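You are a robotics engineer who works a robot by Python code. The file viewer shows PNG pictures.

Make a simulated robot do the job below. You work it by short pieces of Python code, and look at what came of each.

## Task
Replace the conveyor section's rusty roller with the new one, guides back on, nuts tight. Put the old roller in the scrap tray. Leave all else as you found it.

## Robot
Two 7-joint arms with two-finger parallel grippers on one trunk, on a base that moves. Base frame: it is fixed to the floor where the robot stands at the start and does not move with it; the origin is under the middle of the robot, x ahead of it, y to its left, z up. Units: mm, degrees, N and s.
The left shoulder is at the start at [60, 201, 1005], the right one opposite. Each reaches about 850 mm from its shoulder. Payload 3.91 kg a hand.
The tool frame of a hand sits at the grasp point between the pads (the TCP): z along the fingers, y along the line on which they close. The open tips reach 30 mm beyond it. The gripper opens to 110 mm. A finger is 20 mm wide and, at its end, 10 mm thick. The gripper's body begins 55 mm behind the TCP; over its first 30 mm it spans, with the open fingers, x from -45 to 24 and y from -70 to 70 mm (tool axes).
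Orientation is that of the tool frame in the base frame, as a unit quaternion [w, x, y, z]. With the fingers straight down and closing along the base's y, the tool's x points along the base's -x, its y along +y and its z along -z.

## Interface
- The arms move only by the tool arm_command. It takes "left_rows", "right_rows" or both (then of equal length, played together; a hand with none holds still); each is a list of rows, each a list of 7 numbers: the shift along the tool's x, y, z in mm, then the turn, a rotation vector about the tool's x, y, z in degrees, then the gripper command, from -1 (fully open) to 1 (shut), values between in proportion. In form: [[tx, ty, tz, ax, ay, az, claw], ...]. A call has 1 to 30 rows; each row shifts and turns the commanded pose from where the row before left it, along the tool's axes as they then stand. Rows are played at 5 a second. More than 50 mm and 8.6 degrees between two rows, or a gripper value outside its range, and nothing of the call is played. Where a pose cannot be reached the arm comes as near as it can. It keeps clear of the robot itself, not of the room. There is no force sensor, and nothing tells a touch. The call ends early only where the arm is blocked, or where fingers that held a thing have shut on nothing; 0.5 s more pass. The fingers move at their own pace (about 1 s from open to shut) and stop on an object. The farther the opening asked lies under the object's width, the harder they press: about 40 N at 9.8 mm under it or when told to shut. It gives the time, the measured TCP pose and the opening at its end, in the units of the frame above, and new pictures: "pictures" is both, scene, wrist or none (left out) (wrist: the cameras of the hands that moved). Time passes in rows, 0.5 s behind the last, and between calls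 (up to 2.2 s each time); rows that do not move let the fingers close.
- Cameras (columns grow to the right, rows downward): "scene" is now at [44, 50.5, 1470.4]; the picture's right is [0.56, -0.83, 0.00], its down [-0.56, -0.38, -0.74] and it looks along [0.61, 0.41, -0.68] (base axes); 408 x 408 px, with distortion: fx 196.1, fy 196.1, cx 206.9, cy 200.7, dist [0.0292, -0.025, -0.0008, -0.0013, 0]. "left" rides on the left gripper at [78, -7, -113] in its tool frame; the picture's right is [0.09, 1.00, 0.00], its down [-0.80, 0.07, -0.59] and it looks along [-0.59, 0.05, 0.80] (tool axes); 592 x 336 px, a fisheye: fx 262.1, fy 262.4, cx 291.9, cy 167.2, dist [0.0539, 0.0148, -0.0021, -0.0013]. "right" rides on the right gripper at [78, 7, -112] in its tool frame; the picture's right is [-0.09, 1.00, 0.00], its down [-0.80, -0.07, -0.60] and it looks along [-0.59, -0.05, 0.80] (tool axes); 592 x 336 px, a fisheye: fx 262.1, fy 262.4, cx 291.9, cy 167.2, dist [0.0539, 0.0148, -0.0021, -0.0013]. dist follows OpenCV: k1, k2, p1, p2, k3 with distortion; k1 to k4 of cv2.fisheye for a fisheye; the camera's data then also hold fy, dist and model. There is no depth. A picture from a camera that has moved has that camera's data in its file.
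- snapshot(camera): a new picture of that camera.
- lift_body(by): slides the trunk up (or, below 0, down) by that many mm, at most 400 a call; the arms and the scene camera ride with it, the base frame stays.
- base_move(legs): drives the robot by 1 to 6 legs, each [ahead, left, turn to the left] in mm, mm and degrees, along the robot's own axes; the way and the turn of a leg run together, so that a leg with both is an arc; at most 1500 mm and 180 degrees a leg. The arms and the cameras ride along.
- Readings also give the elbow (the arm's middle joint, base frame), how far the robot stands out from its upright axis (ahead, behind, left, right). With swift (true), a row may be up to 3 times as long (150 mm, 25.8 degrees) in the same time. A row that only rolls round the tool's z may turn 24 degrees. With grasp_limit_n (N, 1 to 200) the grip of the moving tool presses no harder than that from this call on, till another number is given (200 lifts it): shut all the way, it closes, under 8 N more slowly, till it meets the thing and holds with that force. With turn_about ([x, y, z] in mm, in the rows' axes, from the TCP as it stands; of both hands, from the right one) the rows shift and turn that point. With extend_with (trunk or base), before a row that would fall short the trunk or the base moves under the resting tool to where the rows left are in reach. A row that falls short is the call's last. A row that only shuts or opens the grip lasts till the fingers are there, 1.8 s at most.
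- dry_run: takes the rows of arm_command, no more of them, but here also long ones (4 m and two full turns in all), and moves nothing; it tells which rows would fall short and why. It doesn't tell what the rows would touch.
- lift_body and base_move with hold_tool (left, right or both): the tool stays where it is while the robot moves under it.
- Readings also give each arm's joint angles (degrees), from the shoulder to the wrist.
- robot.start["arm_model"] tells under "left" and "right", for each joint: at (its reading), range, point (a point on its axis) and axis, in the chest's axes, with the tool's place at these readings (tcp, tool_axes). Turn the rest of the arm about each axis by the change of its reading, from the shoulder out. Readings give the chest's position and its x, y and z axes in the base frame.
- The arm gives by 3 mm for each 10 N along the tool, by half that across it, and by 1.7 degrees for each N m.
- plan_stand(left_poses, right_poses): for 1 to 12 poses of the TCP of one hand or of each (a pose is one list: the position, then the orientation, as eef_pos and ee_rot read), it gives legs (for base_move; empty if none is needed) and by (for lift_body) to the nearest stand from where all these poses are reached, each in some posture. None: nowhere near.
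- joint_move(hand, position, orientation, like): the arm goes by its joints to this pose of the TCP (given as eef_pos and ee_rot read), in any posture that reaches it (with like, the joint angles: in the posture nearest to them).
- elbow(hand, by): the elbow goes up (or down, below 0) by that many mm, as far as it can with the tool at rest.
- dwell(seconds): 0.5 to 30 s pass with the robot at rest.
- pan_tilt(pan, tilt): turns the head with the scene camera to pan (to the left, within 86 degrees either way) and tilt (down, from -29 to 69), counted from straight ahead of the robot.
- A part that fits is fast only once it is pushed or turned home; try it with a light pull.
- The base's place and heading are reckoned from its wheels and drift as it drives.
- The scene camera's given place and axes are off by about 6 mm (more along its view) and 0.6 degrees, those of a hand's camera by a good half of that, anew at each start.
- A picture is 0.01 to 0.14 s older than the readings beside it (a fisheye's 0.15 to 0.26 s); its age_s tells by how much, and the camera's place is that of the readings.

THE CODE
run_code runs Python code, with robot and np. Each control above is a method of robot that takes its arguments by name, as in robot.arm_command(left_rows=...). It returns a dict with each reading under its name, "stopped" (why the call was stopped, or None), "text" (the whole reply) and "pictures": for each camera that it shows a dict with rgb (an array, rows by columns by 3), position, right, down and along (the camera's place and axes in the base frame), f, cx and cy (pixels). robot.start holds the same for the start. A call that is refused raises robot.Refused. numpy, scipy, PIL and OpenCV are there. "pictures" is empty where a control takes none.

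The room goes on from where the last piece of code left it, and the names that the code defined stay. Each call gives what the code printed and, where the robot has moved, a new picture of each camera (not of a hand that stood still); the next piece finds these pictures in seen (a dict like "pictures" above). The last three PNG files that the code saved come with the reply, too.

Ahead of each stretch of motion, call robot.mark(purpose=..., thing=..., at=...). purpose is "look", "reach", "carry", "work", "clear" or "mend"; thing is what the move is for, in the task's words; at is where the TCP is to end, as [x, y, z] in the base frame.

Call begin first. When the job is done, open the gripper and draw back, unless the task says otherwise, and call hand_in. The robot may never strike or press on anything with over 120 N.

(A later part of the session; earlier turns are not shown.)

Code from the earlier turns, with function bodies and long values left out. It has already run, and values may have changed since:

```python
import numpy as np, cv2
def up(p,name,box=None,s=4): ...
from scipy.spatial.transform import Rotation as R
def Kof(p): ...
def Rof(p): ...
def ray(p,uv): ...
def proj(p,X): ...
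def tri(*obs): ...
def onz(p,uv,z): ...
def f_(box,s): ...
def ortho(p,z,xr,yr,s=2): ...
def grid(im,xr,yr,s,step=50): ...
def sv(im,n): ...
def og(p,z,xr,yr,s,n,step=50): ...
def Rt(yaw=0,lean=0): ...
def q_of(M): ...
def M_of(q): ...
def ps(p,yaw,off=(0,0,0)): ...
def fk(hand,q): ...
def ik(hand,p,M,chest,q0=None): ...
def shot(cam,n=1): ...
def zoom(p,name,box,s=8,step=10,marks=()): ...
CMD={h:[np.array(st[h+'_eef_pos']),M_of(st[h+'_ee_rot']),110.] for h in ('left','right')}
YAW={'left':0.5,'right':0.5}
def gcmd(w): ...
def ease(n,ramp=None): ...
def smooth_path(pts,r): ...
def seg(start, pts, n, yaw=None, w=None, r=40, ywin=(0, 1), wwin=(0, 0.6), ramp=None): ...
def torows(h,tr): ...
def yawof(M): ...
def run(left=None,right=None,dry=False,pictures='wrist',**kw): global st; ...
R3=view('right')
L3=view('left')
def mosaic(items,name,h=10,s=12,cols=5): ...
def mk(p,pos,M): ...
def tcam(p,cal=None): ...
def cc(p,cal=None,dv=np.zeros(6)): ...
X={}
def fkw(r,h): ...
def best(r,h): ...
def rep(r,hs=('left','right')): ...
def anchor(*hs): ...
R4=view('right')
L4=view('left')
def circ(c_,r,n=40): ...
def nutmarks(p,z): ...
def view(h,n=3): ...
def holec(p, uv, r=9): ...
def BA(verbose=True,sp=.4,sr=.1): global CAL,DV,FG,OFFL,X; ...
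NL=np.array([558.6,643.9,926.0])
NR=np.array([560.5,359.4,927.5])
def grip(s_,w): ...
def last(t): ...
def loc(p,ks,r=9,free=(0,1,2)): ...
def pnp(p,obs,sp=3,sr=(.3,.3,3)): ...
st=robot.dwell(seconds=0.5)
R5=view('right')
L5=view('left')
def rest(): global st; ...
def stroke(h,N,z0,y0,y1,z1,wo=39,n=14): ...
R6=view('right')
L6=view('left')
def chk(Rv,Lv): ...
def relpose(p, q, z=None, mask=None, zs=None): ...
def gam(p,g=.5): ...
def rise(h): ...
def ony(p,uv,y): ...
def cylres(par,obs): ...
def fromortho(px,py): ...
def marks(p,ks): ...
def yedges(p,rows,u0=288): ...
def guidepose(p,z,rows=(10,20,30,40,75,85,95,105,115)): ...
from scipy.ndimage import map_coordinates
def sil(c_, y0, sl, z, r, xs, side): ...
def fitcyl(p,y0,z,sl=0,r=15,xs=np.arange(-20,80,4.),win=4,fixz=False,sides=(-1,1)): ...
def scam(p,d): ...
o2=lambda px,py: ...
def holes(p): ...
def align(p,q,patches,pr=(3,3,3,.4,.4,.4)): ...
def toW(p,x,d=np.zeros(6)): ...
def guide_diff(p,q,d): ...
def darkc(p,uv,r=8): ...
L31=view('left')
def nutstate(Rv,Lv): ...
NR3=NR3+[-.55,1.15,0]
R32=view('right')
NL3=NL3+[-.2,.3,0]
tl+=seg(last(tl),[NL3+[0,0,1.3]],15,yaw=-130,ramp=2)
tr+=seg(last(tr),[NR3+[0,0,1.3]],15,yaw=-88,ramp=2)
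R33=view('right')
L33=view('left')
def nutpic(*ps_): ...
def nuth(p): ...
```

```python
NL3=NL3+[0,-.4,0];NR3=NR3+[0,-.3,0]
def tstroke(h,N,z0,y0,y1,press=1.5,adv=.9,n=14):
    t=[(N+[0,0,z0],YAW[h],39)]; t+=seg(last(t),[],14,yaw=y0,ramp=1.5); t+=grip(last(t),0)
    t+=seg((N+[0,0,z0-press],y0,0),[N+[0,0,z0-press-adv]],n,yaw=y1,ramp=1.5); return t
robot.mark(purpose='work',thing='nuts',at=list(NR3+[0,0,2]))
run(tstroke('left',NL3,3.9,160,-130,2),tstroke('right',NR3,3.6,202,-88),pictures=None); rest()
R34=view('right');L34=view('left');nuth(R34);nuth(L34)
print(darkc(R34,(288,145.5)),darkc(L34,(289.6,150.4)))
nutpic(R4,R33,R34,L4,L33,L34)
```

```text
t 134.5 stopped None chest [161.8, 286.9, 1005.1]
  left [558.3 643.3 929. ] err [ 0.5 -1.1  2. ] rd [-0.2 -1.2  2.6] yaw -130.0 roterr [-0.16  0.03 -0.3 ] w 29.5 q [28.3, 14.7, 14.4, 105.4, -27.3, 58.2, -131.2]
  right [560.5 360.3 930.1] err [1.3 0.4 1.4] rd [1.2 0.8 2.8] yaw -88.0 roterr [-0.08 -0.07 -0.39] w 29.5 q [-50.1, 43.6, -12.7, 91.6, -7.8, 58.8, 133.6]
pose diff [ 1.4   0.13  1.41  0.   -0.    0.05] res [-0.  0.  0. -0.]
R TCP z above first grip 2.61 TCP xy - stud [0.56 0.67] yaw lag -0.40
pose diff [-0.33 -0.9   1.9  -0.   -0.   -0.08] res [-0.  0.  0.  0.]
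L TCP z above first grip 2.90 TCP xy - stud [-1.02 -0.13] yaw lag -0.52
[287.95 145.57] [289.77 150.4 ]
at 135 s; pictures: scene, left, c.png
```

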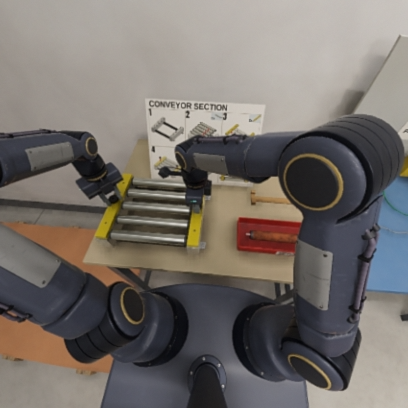

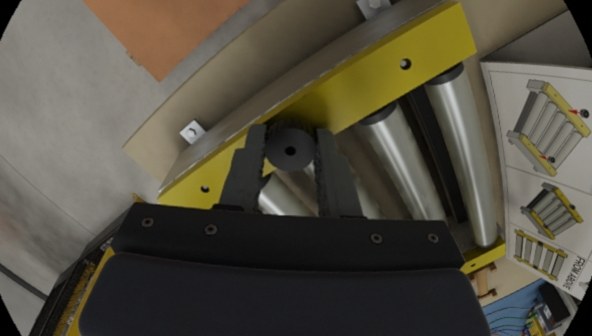

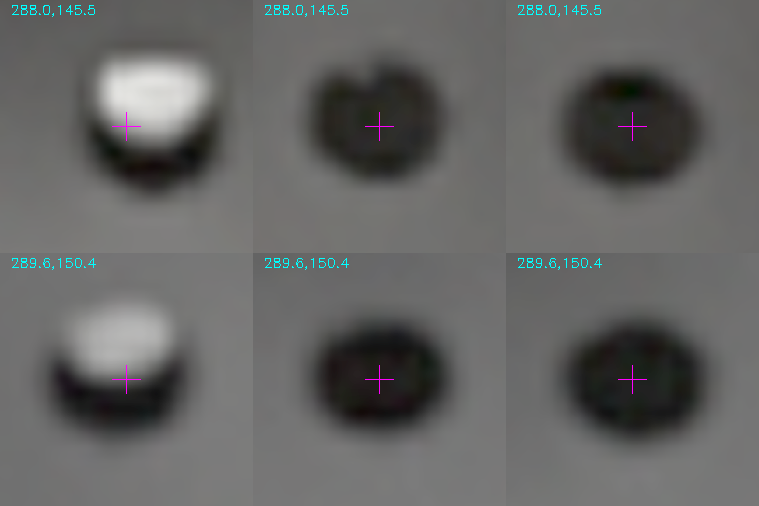

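```python
tR=[((174,137),(7,7),893),((406,125),(7,7),893),((120,124),(7,7),893),((462,104),(7,7),893),((286,89),(24,7),886),((480,170),(14,14),850),((530,90),(20,20),880)]
tL=[((404,65),(8,8),892),((205,188),(7,7),892),((193,131),(12,12),822),((374,10),(14,8),822),((126,146),(8,8),819),((160,76),(10,8),100),((470,55),(8,8),892),((535,210),(16,16),880)]
def nuttop(ref,p,verbose=True):
    k='R' if p['hand']=='right' else 'L'; of=OFFL*(k=='L')
    d=align(ref,p,tR if k=='R' else tL,pr=(3,3,5,.3,.3,2)) if p is not ref else np.zeros(6)
    o,dr=ray(cc(p,None,d),darkc(p,(288,145.5) if k=='R' else (289.6,150.4)))
    t=(X['nut'+k]+of-o)[:2]@dr[:2]/(dr[:2]@dr[:2]); print(k,'nut top above seat %.2f'%((o+t*dr)[2]-(X['nut'+k]+of)[2]))
R33['tp']=R33['tp']+[1.42,-.16,2.81];L33['tp']=L33['tp']+[.68,-.29,4.95]
for ref,p in ((R33,R33),(R33,R34),(L33,L33),(L33,L34)): nuttop(ref,p)
mosaic([('',gam(p,.6),(289,140)) for p in (R33,R34,L33,L34)],'c.png',cols=2,h=40,s=6)
```

```text
R nut top above seat 2.51
q pose correction [1.43 0.13 1.5  0.03 0.04 0.04] patch err [0.08, 0.1, 0.08, 0.05, 0.11, 0.04, 0.06]
R nut top above seat 1.64
L nut top above seat 4.10
q pose correction [-0.38 -0.9   1.97  0.11 -0.05  0.09] patch err [0.07, 0.06, 0.12, 0.23, 0.24, 0.13, 0.14, 0.06]
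L nut top above seat 3.38
at 135 s; pictures: c.png
```

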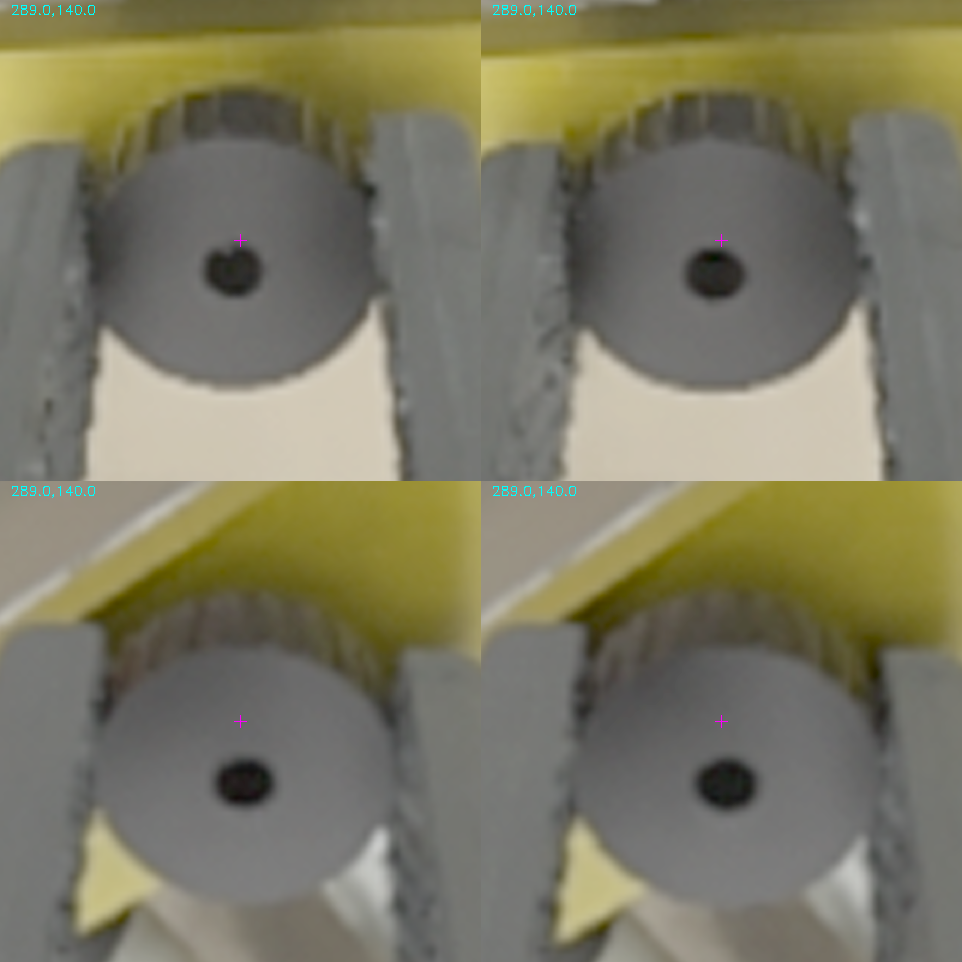

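```python
def lag(h): return float(np.degrees(R.from_matrix(best(st,h)[1]@CMD[h][1].T).as_rotvec())[2])
for zl,zr in ((3.1,2.8),(2.3,2.0)):
    robot.mark(purpose='work',thing='nuts',at=list(NR3+[0,0,zr-1]))
    run(tstroke('left',NL3,zl,160,-130,.7),tstroke('right',NR3,zr,202,-88,.7),pictures=None)
    print(lag('left'),lag('right'))
    if st['stopped'] or max(lag('left'),lag('right'))>.6: break
rest()
R35=view('right');L35=view('left');nuttop(R33,R35);nuttop(L33,L35)
nutpic(R4,R34,R35,L4,L34,L35)
```

```text
t 142.3 stopped None chest [162.2, 287.0, 1004.9]
  left [558.4 643.4 929.6] err [ 0.6 -1.   2.1] rd [-0.3 -1.2  2.5] yaw -130.0 roterr [-0.22  0.04 -0.21] w 28.7 q [28.0, 14.5, 14.0, 105.4, -27.0, 58.2, -131.4]
  right [561.  360.3 927.6] err [ 1.8  0.4 -1.1] rd [ 2.   1.2 -0.7] yaw -88.0 roterr [ 0.04 -0.13 -0.26] w 29.3 q [-49.8, 43.6, -12.4, 91.9, -8.0, 58.3, 133.6]
-0.2128044224718739 -0.2581098023716619
t 149.9 stopped None chest [162.1, 287.0, 1004.3]
  left [558.7 643.5 927.9] err [ 0.9 -0.9  1.2] rd [ 0.5 -0.8  0.2] yaw -130.0 roterr [-0.14 -0.13 -0.47] w 29.5 q [30.5, 14.7, 17.0, 105.5, -28.0, 58.3, -130.8]
  right [560.9 359.9 926.7] err [ 1.6 -0.1 -1.2] rd [ 1.5  0.1 -1.1] yaw -88.0 roterr [ 0.08 -0.09 -0.59] w 29.3 q [-49.7, 43.6, -12.3, 91.9, -8.1, 58.3, 134.0]
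-0.4731176537687119 -0.5921806647727402
q pose correction [ 1.51  0.08 -0.18  0.15  0.03 -0.07] patch err [0.09, 0.08, 0.23, 0.12, 0.1, 0.06, 0.08]
R nut top above seat 1.65
q pose correction [-0.59 -1.11  0.98  0.01  0.07 -0.01] patch err [0.08, 0.07, 0.13, 0.25, 0.2, 0.12, 0.13, 0.09]
L nut top above seat 1.65
at 150 s; pictures: scene, c.png
```

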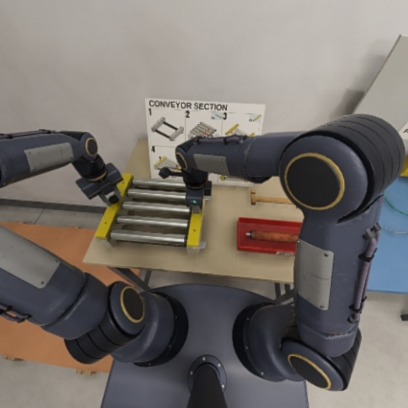

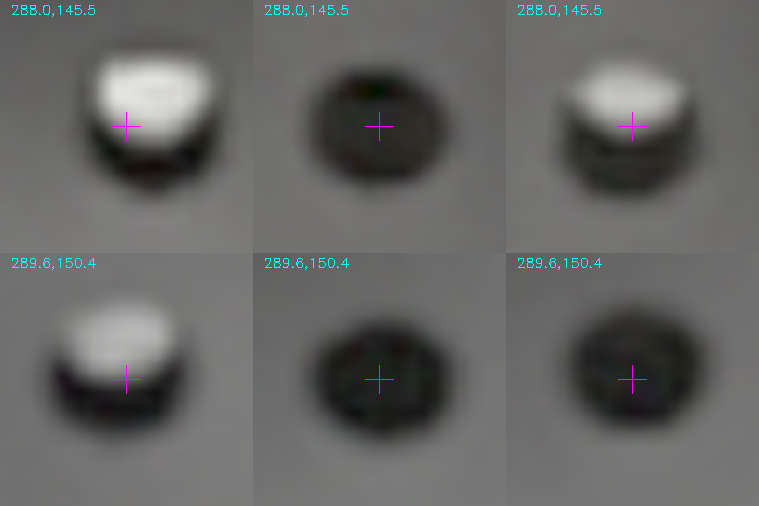

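```python
NR3=NR3+[-.3,0,0]
def back(h,N,z0,y0,y1):
    t=[(N+[0,0,z0],YAW[h],39)]; t+=seg(last(t),[],15,yaw=y0,ramp=1.5); t+=grip(last(t),0)
    t+=seg(last(t),[N+[0,0,z0-.7]],13,yaw=y1,ramp=2); return t
robot.mark(purpose='work',thing='nuts',at=list(NR3+[0,0,.8]))
run(back('left',NL3,1.3,168,168-240),back('right',NR3,1.5,222,222-240),pictures=None)
print(lag('left'),lag('right'))
done={h:lag(h)>.6 for h in CMD}; LIM={'left':-165,'right':-115}; hist=[]
for i in range(3):
    if st['stopped'] or all(done.values()): break
    run(**{h:seg(h,[],2,yaw=YAW[h]-25) for h in CMD if not done[h]},pictures=None)
    print('lag',lag('left'),lag('right')); done={h:lag(h)>.6 for h in CMD}
rest()
R36=view('right');L36=view('left');nuth(R36);nuth(L36)
nutpic(R4,R35,R36,L4,L35,L36)
```

```text
t 157.7 stopped None chest [162.5, 285.5, 1004.3]
  left [560.3 642.5 926.1] err [ 2.5 -1.9 -0.5] rd [ 3.3 -1.4 -1.7] yaw -72.0 roterr [-0.13 -0.27 -0.58] w 29.5 q [24.1, 14.4, 9.2, 105.6, -25.7, 57.0, -74.9]
  right [561.2 359.4 926.5] err [ 2.2 -0.5 -1.8] rd [ 2.   0.6 -2.3] yaw -18.0 roterr [ 0.14 -0.38 -0.52] w 29.4 q [-38.1, 43.0, 4.8, 92.0, -21.2, 60.3, 74.0]
-0.5757670158812225 -0.5162619859207876
t 158.4 stopped None chest [162.3, 285.5, 1004.3]
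  left [559.6 642.5 925.8] err [ 1.8 -1.9 -0.8] rd [ 2.8 -1.4 -1.8] yaw -97.0 roterr [-0.21 -0.17 -0.4 ] w 29.5 q [26.8, 14.6, 12.3, 105.6, -26.5, 57.4, -99.1]
  right [561.  358.8 926.5] err [ 2.  -1.2 -1.8] rd [ 1.8  0.1 -2.4] yaw -43.0 roterr [-0.01 -0.34 -0.55] w 29.4 q [-42.4, 42.9, -1.5, 92.0, -16.6, 59.4, 95.5]
lag -0.39623989187128833 -0.5475138048772217
t 159.3 stopped None chest [162.2, 285.5, 1004.3]
  left [558.6 642.6 926.5] err [ 0.8 -1.8 -0.1] rd [-0.1 -0.5  0.1] yaw -122.0 roterr [-0.12 -0.22 -0.16] w 29.5 q [29.3, 14.7, 15.4, 105.7, -27.6, 57.7, -123.0]
  right [560.5 358.6 927.3] err [ 1.6 -1.4 -1. ] rd [ 0.  -0.3 -0.3] yaw -68.0 roterr [ 0.01 -0.28 -0.49] w 29.4 q [-46.7, 43.1, -7.8, 92.0, -11.8, 58.6, 116.7]
lag -0.1565247797553614 -0.4878189576569797
t 160.1 stopped None chest [162.2, 285.7, 1004.3]
  left [558.1 642.8 926.3] err [ 0.3 -1.6 -0.3] rd [-0.5 -0.3  0.1] yaw -147.0 roterr [ 0.14 -0.17  0.09] w 29.5 q [31.8, 14.9, 18.5, 105.8, -28.8, 58.1, -146.6]
  right [560.1 358.9 926.8] err [ 1.2 -1.  -1.5] rd [ 1.1  0.2 -1.1] yaw -93.0 roterr [-0.11 -0.19 -0.02] w 29.1 q [-51.1, 43.7, -14.1, 92.1, -6.9, 58.1, 137.5]
lag 0.08678714604550468 -0.021974447067217604
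pose diff [ 1.6  -0.25 -0.92 -0.    0.    0.1 ] res [ 0.  0. -0. -0.]
R TCP z above first grip -0.12 TCP xy - stud [0.46 0.29] yaw lag -0.10
pose diff [-0.42 -0.47  0.11 -0.    0.   -0.01] res [0. 0.]
L TCP z above first grip 0.71 TCP xy - stud [-1.11  0.29] yaw lag -0.06
at 161 s; pictures: scene, right, left, c.png
```

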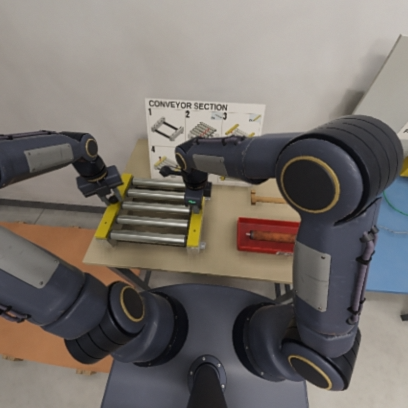

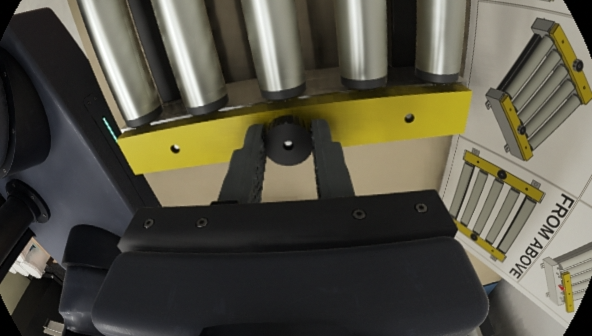

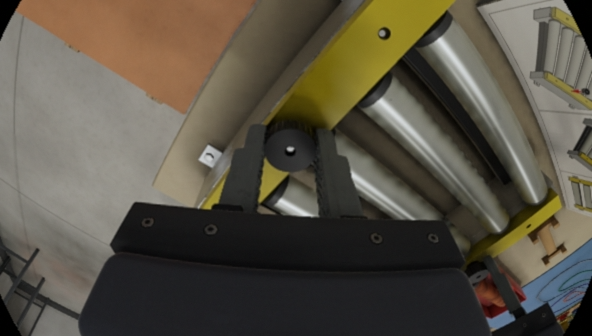

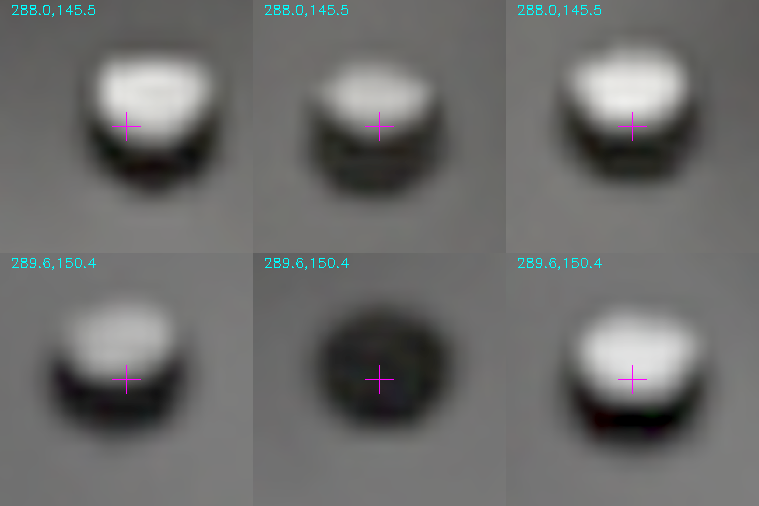

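```python
robot.mark(purpose='work',thing='nuts',at=list(NR3+[0,0,.8]))
run(seg('left',[],3,yaw=-162),seg('right',[],3,yaw=-108),pictures=None); print(lag('left'),lag('right'))
rest(); print(lag('left'),lag('right'))
R37=view('right');L37=view('left');nuth(R37)
def knurl(p):
    k=p['hand']=='right'; c_=tcam(p); z0=16.4 if k else 17
    th=np.radians(np.linspace(-75,75,600)); zz=np.linspace(z0+12,z0-1,60); T,Z=np.meshgrid(th,zz)
    uv=proj(c_,np.c_[15*np.cos(T).ravel(),15*np.sin(T).ravel(),Z.ravel()]).reshape(60,600,2).astype(np.float32)
    im=cv2.remap(p['rgb'],uv[...,0],uv[...,1],cv2.INTER_CUBIC).astype(float); return np.clip(im/np.median(im[20:45])*100,0,255).astype(np.uint8)
sv(cv2.resize(np.vstack([knurl(p) for p in (R36,R37,L36,L37)]),None,fx=2,fy=2),'a.png')
nutpic(R4,R36,R37,L4,L36,L37)
```

```text
t 161.5 stopped None chest [162.2, 285.8, 1004.3]
  left [558.4 643.2 926.2] err [ 0.6 -1.2 -0.4] rd [ 0.8 -0.1 -0.2] yaw -162.0 roterr [-0.28  0.02  0.47] w 28.6 q [33.6, 15.1, 20.4, 105.6, -29.0, 58.5, -161.2]
  right [560.  359.2 927. ] err [ 1.1 -0.8 -1.3] rd [ 1.   0.6 -1.1] yaw -108.0 roterr [ 0.23 -0.3   0.75] w 29.1 q [-53.6, 44.0, -17.8, 92.3, -3.8, 57.6, 149.3]
0.46737502868934017 0.7489940627080073
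0.0820483481740216 0.4028708519131345
pose diff [ 1.65 -0.17 -1.07 -0.    0.    0.13] res [ 0.  0. -0. -0.]
R TCP z above first grip -0.27 TCP xy - stud [0.51 0.37] yaw lag 0.53
at 162 s; pictures: scene, right, left, a.png, c.png
```

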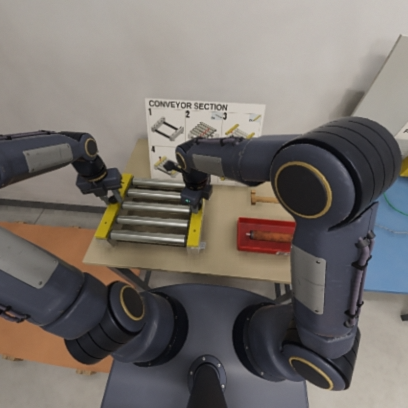

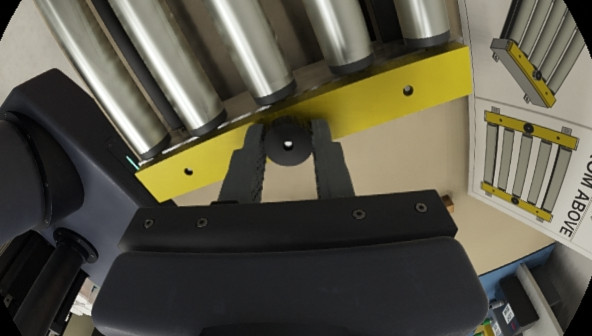

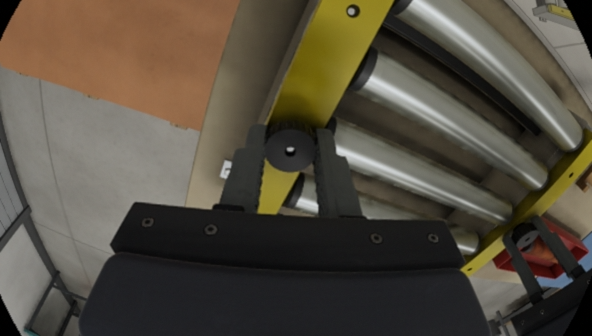

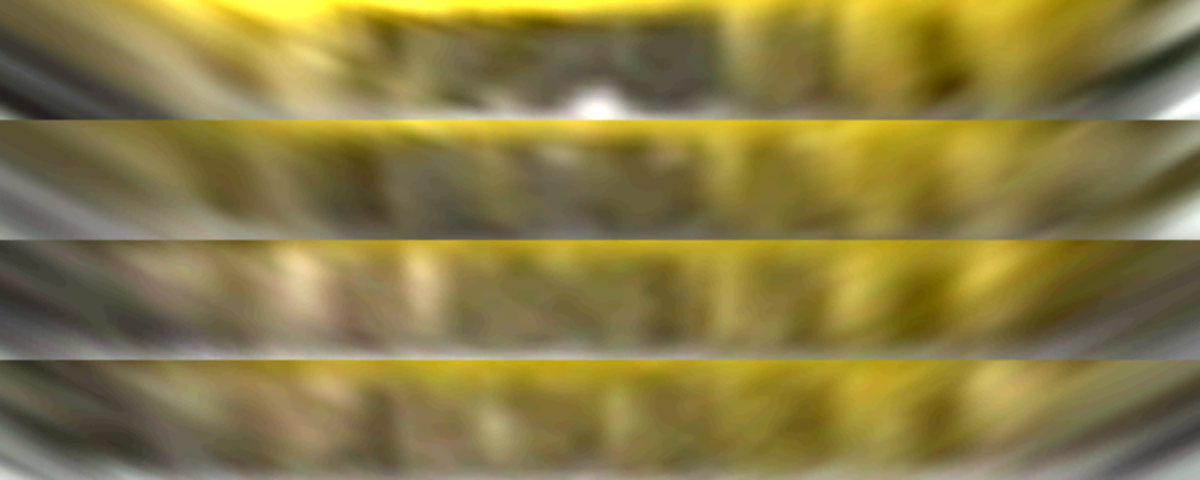

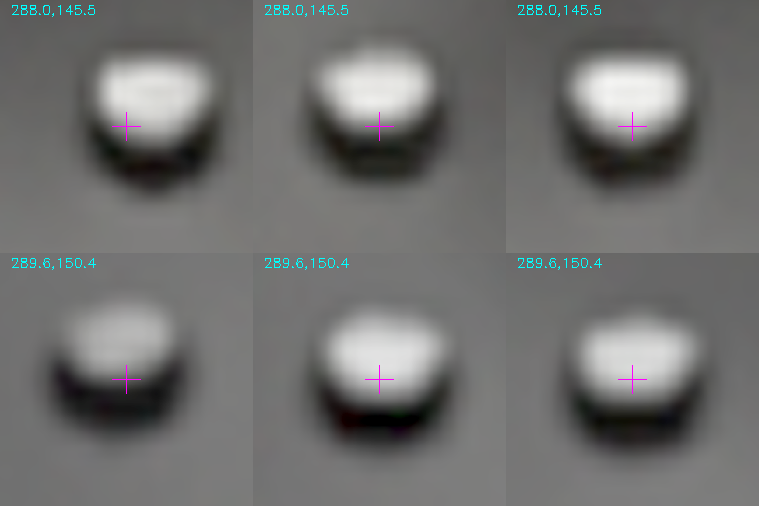

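```python
R37=view('right',10);L37=view('left',10)
robot.mark(purpose='work',thing='nuts',at=list(NR3+[0,0,.8]))
run(seg('left',[],2,yaw=-169),seg('right',[],2,yaw=-115),pictures=None); print(lag('left'),lag('right'))
rest(); print(lag('left'),lag('right'))
R38=view('right',10);L38=view('left',10)
sv(cv2.resize(np.vstack([knurl(p) for p in (R37,R38,L37,L38)]),None,fx=2,fy=2),'a.png')
def phase(p):
    g=np.log(knurl(p)[22:46].astype(float).mean((0,2))+3); g=g-cv2.GaussianBlur(g[None],(0,0),30)[0]; th=np.linspace(-75,75,600); w=np.clip(np.cos(np.radians(th*90/60)),0,1)
    c_=(g*w*np.exp(-2j*np.pi*th/15)).sum()/w.sum(); return round(abs(c_),3),round(-np.angle(c_)/2/np.pi*15,1)
print([phase(p) for p in (R36,R37,R38)],[phase(p) for p in (L36,L37,L38)])
mosaic([('',gam(p,.55),(289,140)) for p in (R37,R38,L37,L38)],'c.png',cols=2,h=40,s=6)
```

```text
t 162.7 stopped None chest [161.9, 286.9, 1005.0]
  left [558.3 644.3 926.4] err [ 0.5 -0.1 -0.2] rd [ 1.   0.1 -0.2] yaw -169.0 roterr [-0.22  0.1   1.03] w 28.6 q [34.3, 15.3, 21.2, 105.5, -29.3, 58.7, -167.4]
  right [559.9 359.9 926.9] err [ 1.  -0.  -1.4] rd [ 0.9  0.6 -1.1] yaw -115.0 roterr [ 0.22 -0.22  0.77] w 29.1 q [-53.9, 44.2, -18.3, 92.3, -3.4, 57.5, 156.0]
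1.0273216623614552 0.7742252380352815
0.6036354839805139 0.34777769421430405
[(np.float64(0.031), np.float64(5.6)), (np.float64(0.022), np.float64(4.2)), (np.float64(0.037), np.float64(0.8))] [(np.float64(0.038), np.float64(3.5)), (np.float64(0.04), np.float64(4.1)), (np.float64(0.025), np.float64(3.7))]
at 163 s; pictures: scene, right, left, a.png, c.png
```

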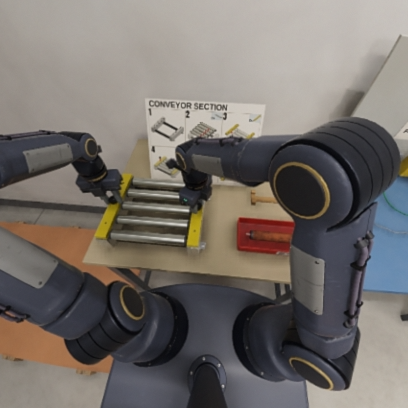

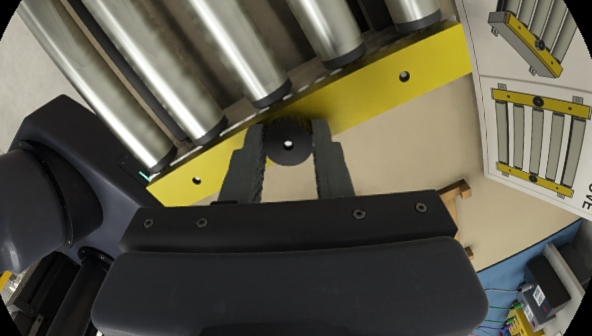

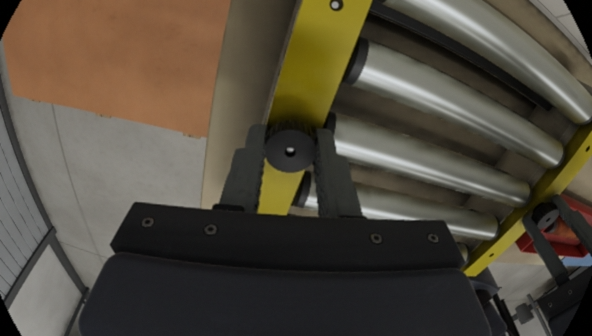

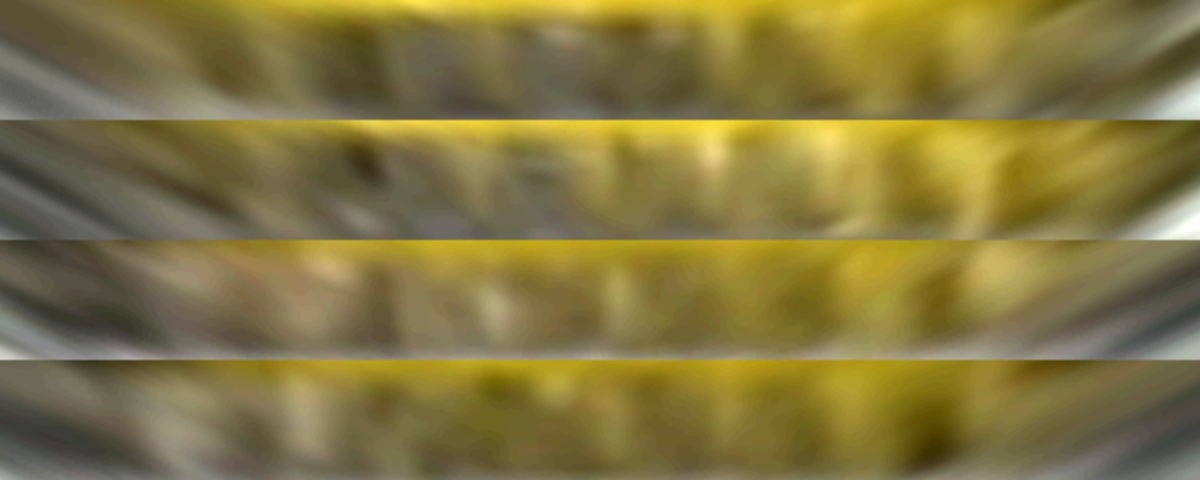

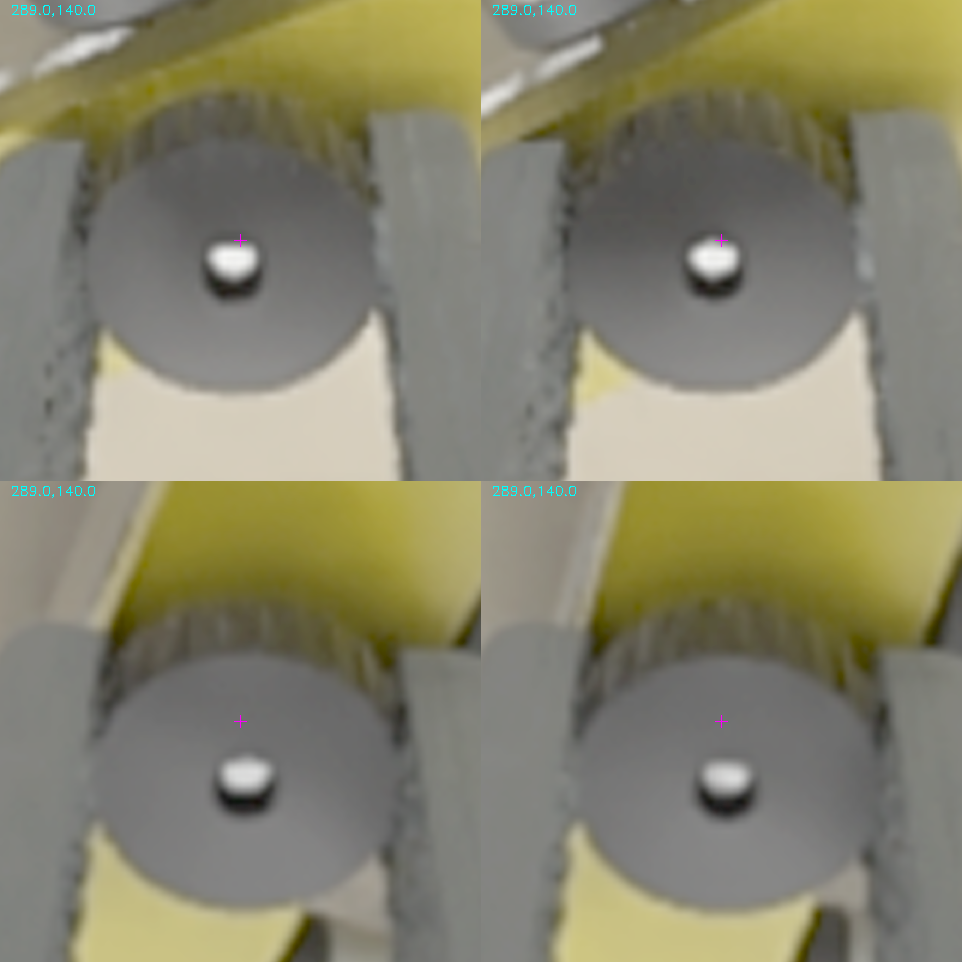

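```python
def regrip(h,y0):
    t=grip(h,39); t+=seg(last(t),[],7,yaw=y0,ramp=1.5); t+=grip(last(t),0); return t
robot.mark(purpose='work',thing='nuts',at=list(NR3+[0,0,.8]))
run(regrip('left',-49),regrip('right',5),pictures=None)
RR=[view('right',8)];LL=[view('left',8)]; print('lag',lag('left'),lag('right'))
run(seg('left',[],4,yaw=-71),seg('right',[],4,yaw=-17),pictures=None); print('lag',lag('left'),lag('right'))
rest(); print('lag',lag('left'),lag('right'))
RR.append(view('right',8));LL.append(view('left',8))
print([phase(p) for p in RR],[phase(p) for p in LL])
sv(cv2.resize(np.vstack([knurl(p) for p in RR+LL]),None,fx=2,fy=2),'a.png')
mosaic([('',gam(p,.55),(289,140)) for p in RR+LL],'c.png',cols=2,h=40,s=6)
```

```text
t 166.3 stopped None chest [161.6, 287.4, 1004.6]
  left [558.3 645.3 926.3] err [ 0.5  0.9 -0.3] rd [ 0.6  1.4 -1. ] yaw -49.0 roterr [-0.09 -0.17  0.08] w 28.6 q [20.0, 14.3, 4.2, 105.6, -24.3, 56.6, -52.6]
  right [558.4 360.4 926.5] err [-0.6  0.5 -1.8] rd [-0.4  0.4 -1.9] yaw 5.0 roterr [-0.03 -0.13 -0.22] w 29.2 q [-34.0, 43.3, 10.8, 92.3, -25.3, 61.5, 53.9]
lag 0.07975937485980218 -0.2203788587221038
t 167.6 stopped None chest [160.5, 288.8, 1003.6]
  left [558.1 646.  925.7] err [ 0.3  1.6 -0.9] rd [ 1.   1.5 -1. ] yaw -71.0 roterr [ 0.16 -0.1   0.21] w 29.8 q [22.1, 14.4, 7.0, 105.6, -25.5, 56.9, -73.3]
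  right [558.  361.7 926. ] err [-1.   1.7 -2.3] rd [ 0.1  0.9 -1.8] yaw -17.0 roterr [0.13 0.09 0.19] w 29.5 q [-37.5, 43.0, 5.6, 92.1, -21.3, 60.6, 72.4]
lag 0.21098166067516572 0.18681049235551106
lag -0.06084118934386887 0.005613517131070956
[(np.float64(0.012), np.float64(-3.0)), (np.float64(0.019), np.float64(-6.3))] [(np.float64(0.037), np.float64(-1.0)), (np.float64(0.043), np.float64(-0.3))]
at 168 s; pictures: scene, right, left, a.png, c.png
```

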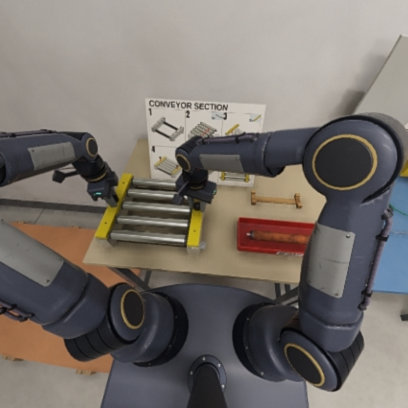

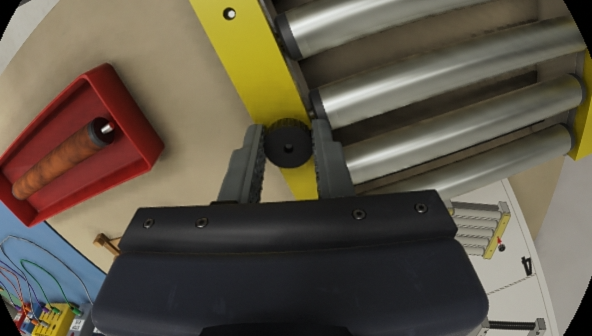

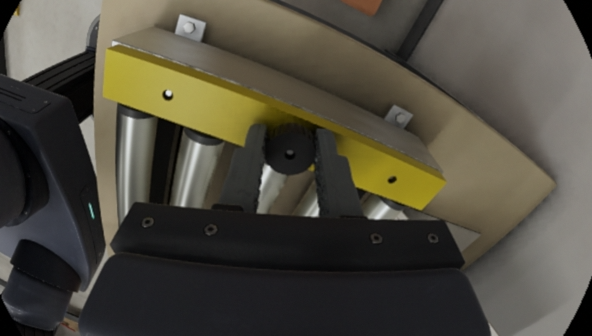

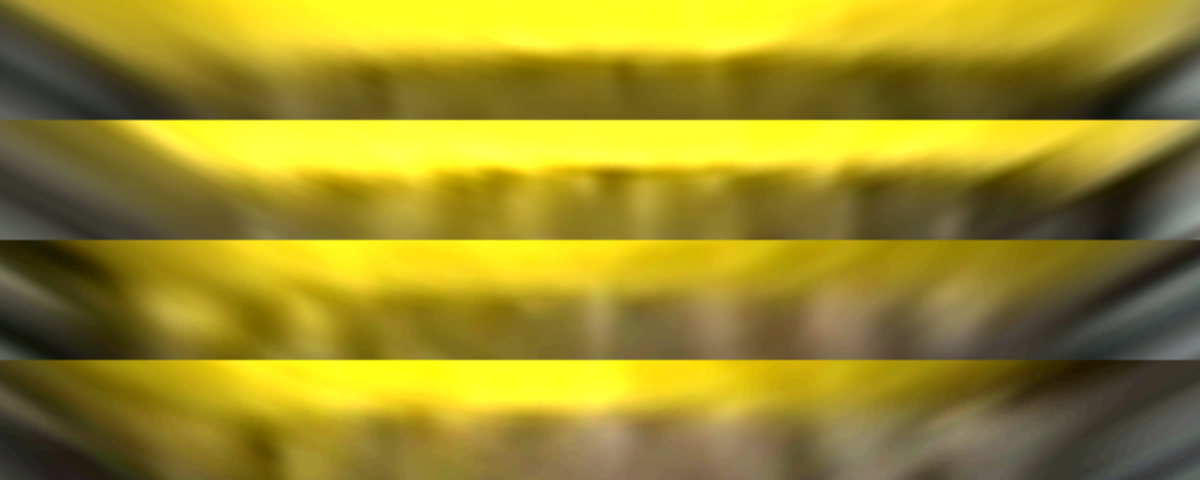

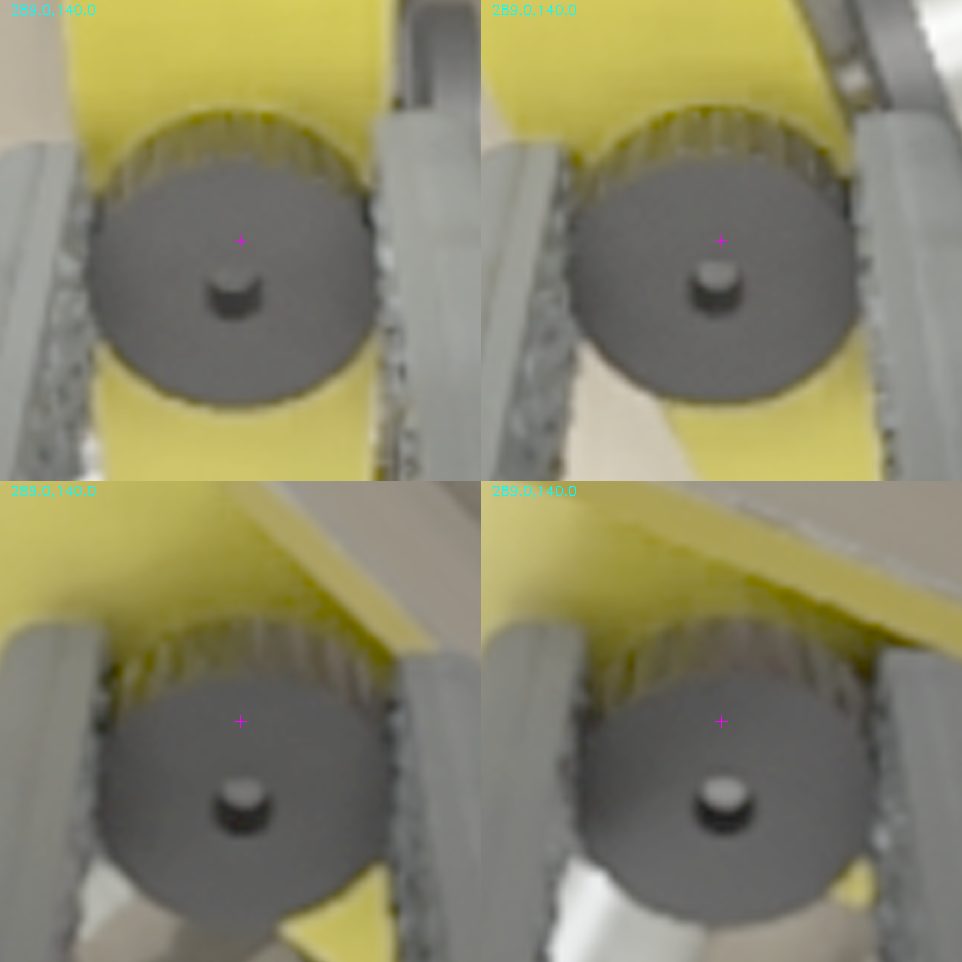

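```python
def outline(p,a0=125,a1=235):
    k=p['hand']=='right'; c_=tcam(p); z0=16 if k else 16.5
    g=np.sqrt(p['rgb'].astype(float)@[.4,.5,.1]); cen=np.zeros(2); th=np.radians(np.arange(a0,a1,1.))
    for w in (4,1.5,1.2):
        rr=np.arange(15-w,15+w,.05); T,Rr=np.meshgrid(th,rr,indexing='ij')
        uv=proj(c_,np.c_[cen[0]+(Rr*np.cos(T)).ravel(),cen[1]+(Rr*np.sin(T)).ravel(),np.full(T.size,z0)])
        I=map_coordinates(g,uv.T[::-1],order=3).reshape(T.shape); G=np.gradient(I,axis=1); G=np.clip(G-.4*G.max(1,keepdims=True),0,None)+1e-12
        r=(G*rr).sum(1)/G.sum(1); A=np.c_[np.cos(th),np.sin(th)]; s=np.linalg.lstsq(A,r-15,rcond=None)[0]; cen+=s
    e=r-np.polyval(np.polyfit(th,r,4),th); return th,e,cen
seq={'R':[R3,R33,R34,R35,R36,R37,R38]+RR,'L':[L3,L33,L34,L35,L36,L37,L38]+LL}
sp=np.zeros(70)
for k in seq:
    for p in seq[k]:
        th,e,cen=outline(p); e=np.clip(e,-.2,.2); sp+=np.array([abs((e*np.hanning(len(e))*np.exp(-1j*n*th)).mean())**2 for n in range(70)])
print((np.sqrt(sp)*1000).round(0))
for k in seq:
    for p in seq[k]:
        th,e,cen=outline(p); c_=(np.clip(e,-.2,.2)*np.exp(-24j*th)).mean()*2; print(k,'yaw %.0f'%yawof(p['cmd'][1]),cen.round(2),'amp %.3f phase %.1f'%(abs(c_),-np.degrees(np.angle(c_))/24),'rms %.3f'%e.std())
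def yawlag(p):
    of=OFFL*(p['hand']=='left'); ob={}; k=p['hand'][0].upper()
    for n in ('pinRf','pinRb','pinLf','pinLb'):
        uv=proj(cc(p),X[n]+of)
        if 9<uv[1]<190 and 9<uv[0]<582 and n[3]==k: ob[n]=holec(p,holec(p,uv,9),8)
    cen=outline(p)[2]; nw=toW(p,[*cen,16]); out=[]
    for n,uv in ob.items():
        v=(lambda o,d:o+d*((X[n]+of)[2]-o[2])/d[2])(*ray(cc(p),uv))-nw; u=X[n]-X['nut'+k]
        out.append(round(float(np.degrees(np.arctan2(v[0]*u[1]-v[1]*u[0],v[:2]@u[:2]))+np.degrees(R.from_matrix(p['tM']@p['cmd'][1].T).as_rotvec())[2]),2))
    return out
for k in seq: print(k,[yawlag(p) for p in seq[k][1:]])
```

```text
[25. 26. 30. 39. 52. 67. 81. 91. 97. 97. 95. 91. 84. 75. 64. 56. 53. 57.
 63. 68. 70. 69. 67. 63. 58. 53. 49. 47. 48. 50. 52. 51. 48. 43. 38. 34.
 33. 36. 39. 40. 38. 34. 30. 26. 24. 23. 22. 21. 21. 22. 23. 24. 24. 25.
 25. 25. 23. 22. 21. 19. 18. 17. 17. 17. 17. 17. 17. 17. 17. 16.]
R yaw -110 [ 1.01 -0.69] amp 0.079 phase -4.2 rms 0.458
R yaw -88 [ 0.75 -0.1 ] amp 0.022 phase 7.0 rms 0.096
R yaw -88 [ 0.26 -0.19] amp 0.018 phase 7.1 rms 0.070
R yaw -88 [-0.48 -0.22] amp 0.049 phase -2.4 rms 0.077
R yaw -93 [ 0.29 -0.21] amp 0.033 phase 3.7 rms 0.067
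R yaw -108 [-0.03 -0.17] amp 0.041 phase 6.3 rms 0.106
R yaw -115 [ 0.07 -0.12] amp 0.026 phase 4.0 rms 0.093
R yaw 5 [-2.13 -0.14] amp 0.024 phase 6.7 rms 0.099
R yaw -17 [-1.72 -0.09] amp 0.024 phase -4.1 rms 0.091
L yaw -150 [0.81 0.46] amp 0.083 phase -3.1 rms 0.330
L yaw -130 [0.31 0.48] amp 0.032 phase -3.2 rms 0.350
L yaw -130 [ 0.54 -0.06] amp 0.056 phase -1.6 rms 0.483
L yaw -130 [1.04 0.08] amp 0.031 phase 5.9 rms 0.360
L yaw -147 [-0.45  0.86] amp 0.015 phase -2.7 rms 0.192
L yaw -162 [-0.25  0.03] amp 0.042 phase -6.2 rms 0.096
L yaw -169 [-0.54  0.02] amp 0.018 phase -2.2 rms 0.083
L yaw -49 [-2.01 -0.17] amp 0.073 phase -4.9 rms 0.319
L yaw -71 [-2.31  0.1 ] amp 0.025 phase -1.2 rms 0.131
R [[-1.13, 0.81], [-0.5, -0.29], [-0.85, -0.44], [-0.82, 0.64], [-0.15, 1.24], [-0.11, 1.26], [], [-0.59]]
L [[-0.6, 0.52], [-0.92], [-0.72], [-0.51], [0.47], [], [-0.39], [-0.15, 0.18]]
at 168 s; pictures: none, as the robot has not moved
```

```python
def knurl(p,cen):
    k=p['hand']=='right'; c_=tcam(p); z0=16 if k else 16.5
    th=np.radians(np.linspace(-75,75,600)); zz=np.linspace(z0+12,z0-1,60); T,Z=np.meshgrid(th,zz)
    uv=proj(c_,np.c_[cen[0]+15*np.cos(T).ravel(),cen[1]+15*np.sin(T).ravel(),Z.ravel()]).reshape(60,600,2).astype(np.float32)
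    im=cv2.remap(p['rgb'].astype(np.float32)@np.float32([.3,.59,.11]),uv[...,0],uv[...,1],cv2.INTER_CUBIC); im=np.log(im.clip(1)+3); im-=cv2.GaussianBlur(im,(0,1),30,sigmaY=.01); return im
def phase(im):
    g=im[18:46].mean(0); th=np.linspace(-75,75,600); w=np.clip(np.cos(np.radians(th*90/60)),0,1)
    c_=(g*w*np.exp(-2j*np.pi*th/15)).sum()/w.sum(); return float(round(abs(c_),3)),float(round(-np.angle(c_)/2/np.pi*15,1))
robot.mark(purpose='work',thing='nuts',at=list(NR3+[0,0,.8]))
run(seg('left',[],2,yaw=-77),seg('right',[],2,yaw=-23),pictures=None); print('lag',lag('left'),lag('right'))
rest(); print('lag',lag('left'),lag('right'))
RR.append(view('right',10));LL.append(view('left',10))
def showk():
    KR=[knurl(p,(-1.9,-.1)) for p in RR];KL=[knurl(p,(-2.15,0)) for p in LL]
    print([phase(k) for k in KR],[phase(k) for k in KL],sep='\n')
    sv(cv2.resize(np.clip(128+400*np.vstack(KR+[KR[0][:8]*0-1]+KL),0,255).astype(np.uint8),None,fx=2,fy=2),'a.png')
    mosaic([('',gam(p,.55),(289,142)) for p in RR[-2:]+LL[-2:]],'c.png',cols=2,h=36,s=7)
showk()
```

```text
t 168.9 stopped None chest [160.5, 288.7, 1003.6]
  left [558.2 645.6 925.5] err [ 0.4  1.2 -1.1] rd [ 2.  -0.4 -1.1] yaw -77.0 roterr [0.2  0.   0.22] w 29.5 q [22.7, 14.5, 7.7, 105.5, -25.8, 57.2, -79.1]
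  right [558.3 361.5 926.1] err [-0.6  1.6 -2.2] rd [-0.2  1.1 -1.3] yaw -23.0 roterr [0.28 0.09 0.05] w 29.0 q [-38.4, 42.9, 4.1, 92.1, -20.1, 60.2, 77.6]
lag 0.2157797058981882 0.05297183315082941
lag -0.06350841745358045 -0.1955664899411999
[(0.005, 4.1), (0.014, 2.2), (0.03, -2.6)]
[(0.017, 2.6), (0.018, 6.6), (0.03, 1.6)]
at 169 s; pictures: scene, right, left, a.png, c.png
```

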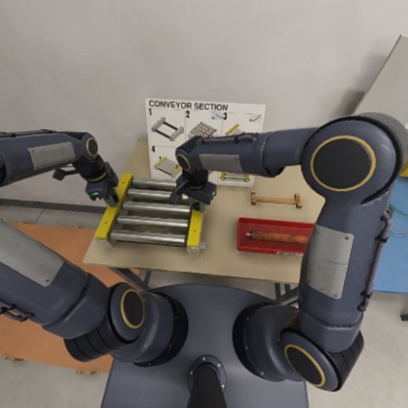

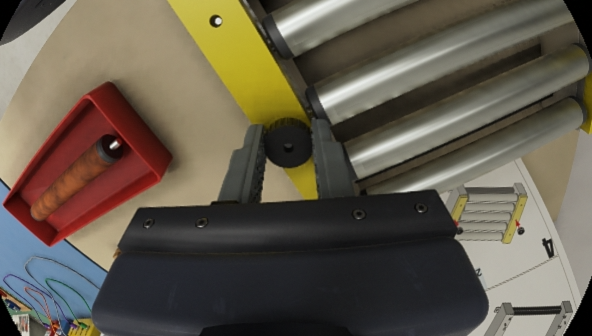

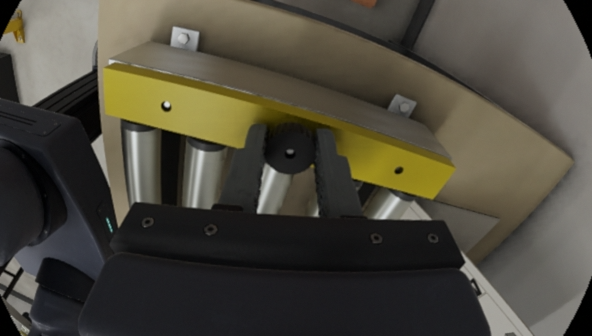

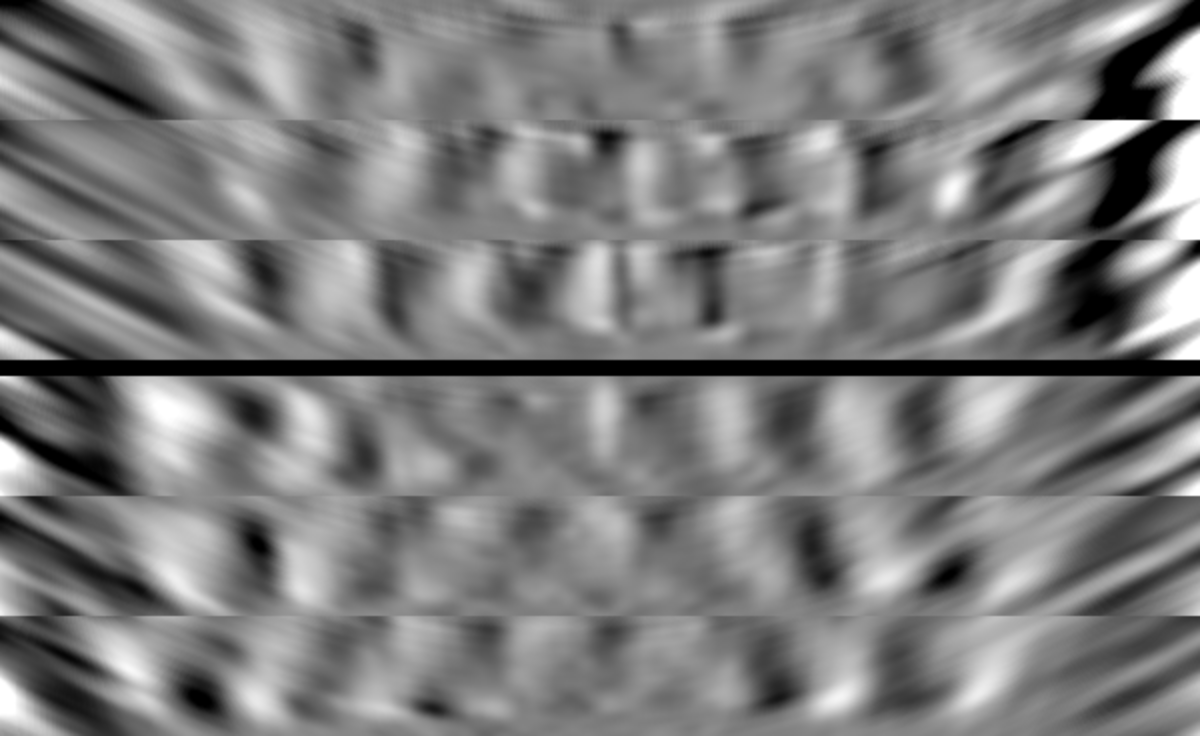

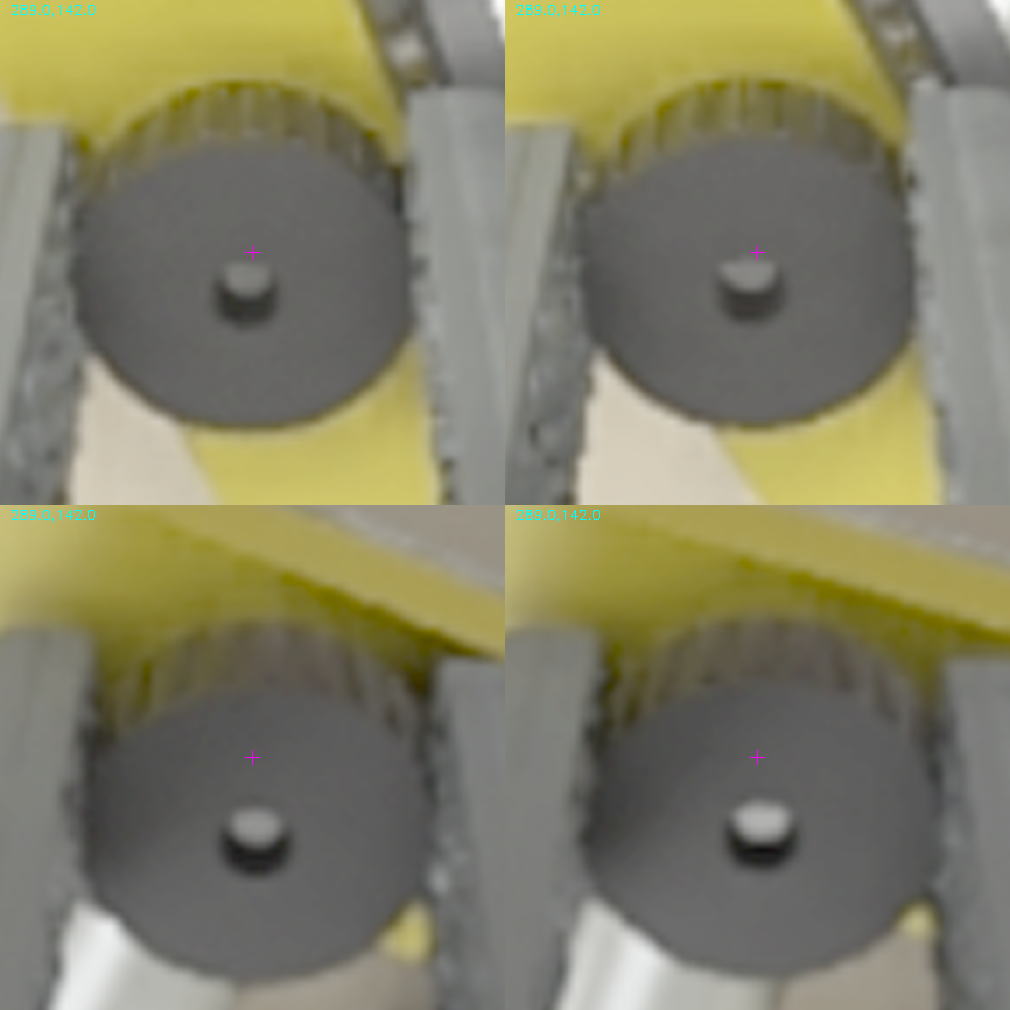

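```python
z0={h:best(st,h)[0][2] for h in CMD}
robot.mark(purpose='work',thing='nuts',at=list(CMD['right'][0]+[0,0,3.5]))
run(seg('left',[CMD['left'][0]+[0,0,3.5]],2),seg('right',[CMD['right'][0]+[0,0,3.5]],2),pictures=None)
print('rose',{h:round(best(st,h)[0][2]-z0[h],2) for h in CMD})
```

```text
t 169.9 stopped None chest [161.0, 289.0, 1003.3]
  left [558.2 645.1 925.5] err [ 0.4  0.7 -4.6] rd [ 2.  -0.4 -4.6] yaw -77.0 roterr [ 0.11 -0.1  -0.12] w 29.5 q [22.7, 14.3, 7.8, 105.7, -25.7, 57.1, -79.4]
  right [557.6 361.8 926.1] err [-1.3  1.9 -5.7] rd [-0.2  1.1 -4.8] yaw -23.0 roterr [ 0.34  0.23 -0.28] w 29.0 q [-38.5, 42.8, 4.1, 92.2, -19.9, 60.3, 77.9]
rose {'left': np.float64(0.25), 'right': np.float64(-0.05)}
at 170 s; pictures: scene
```

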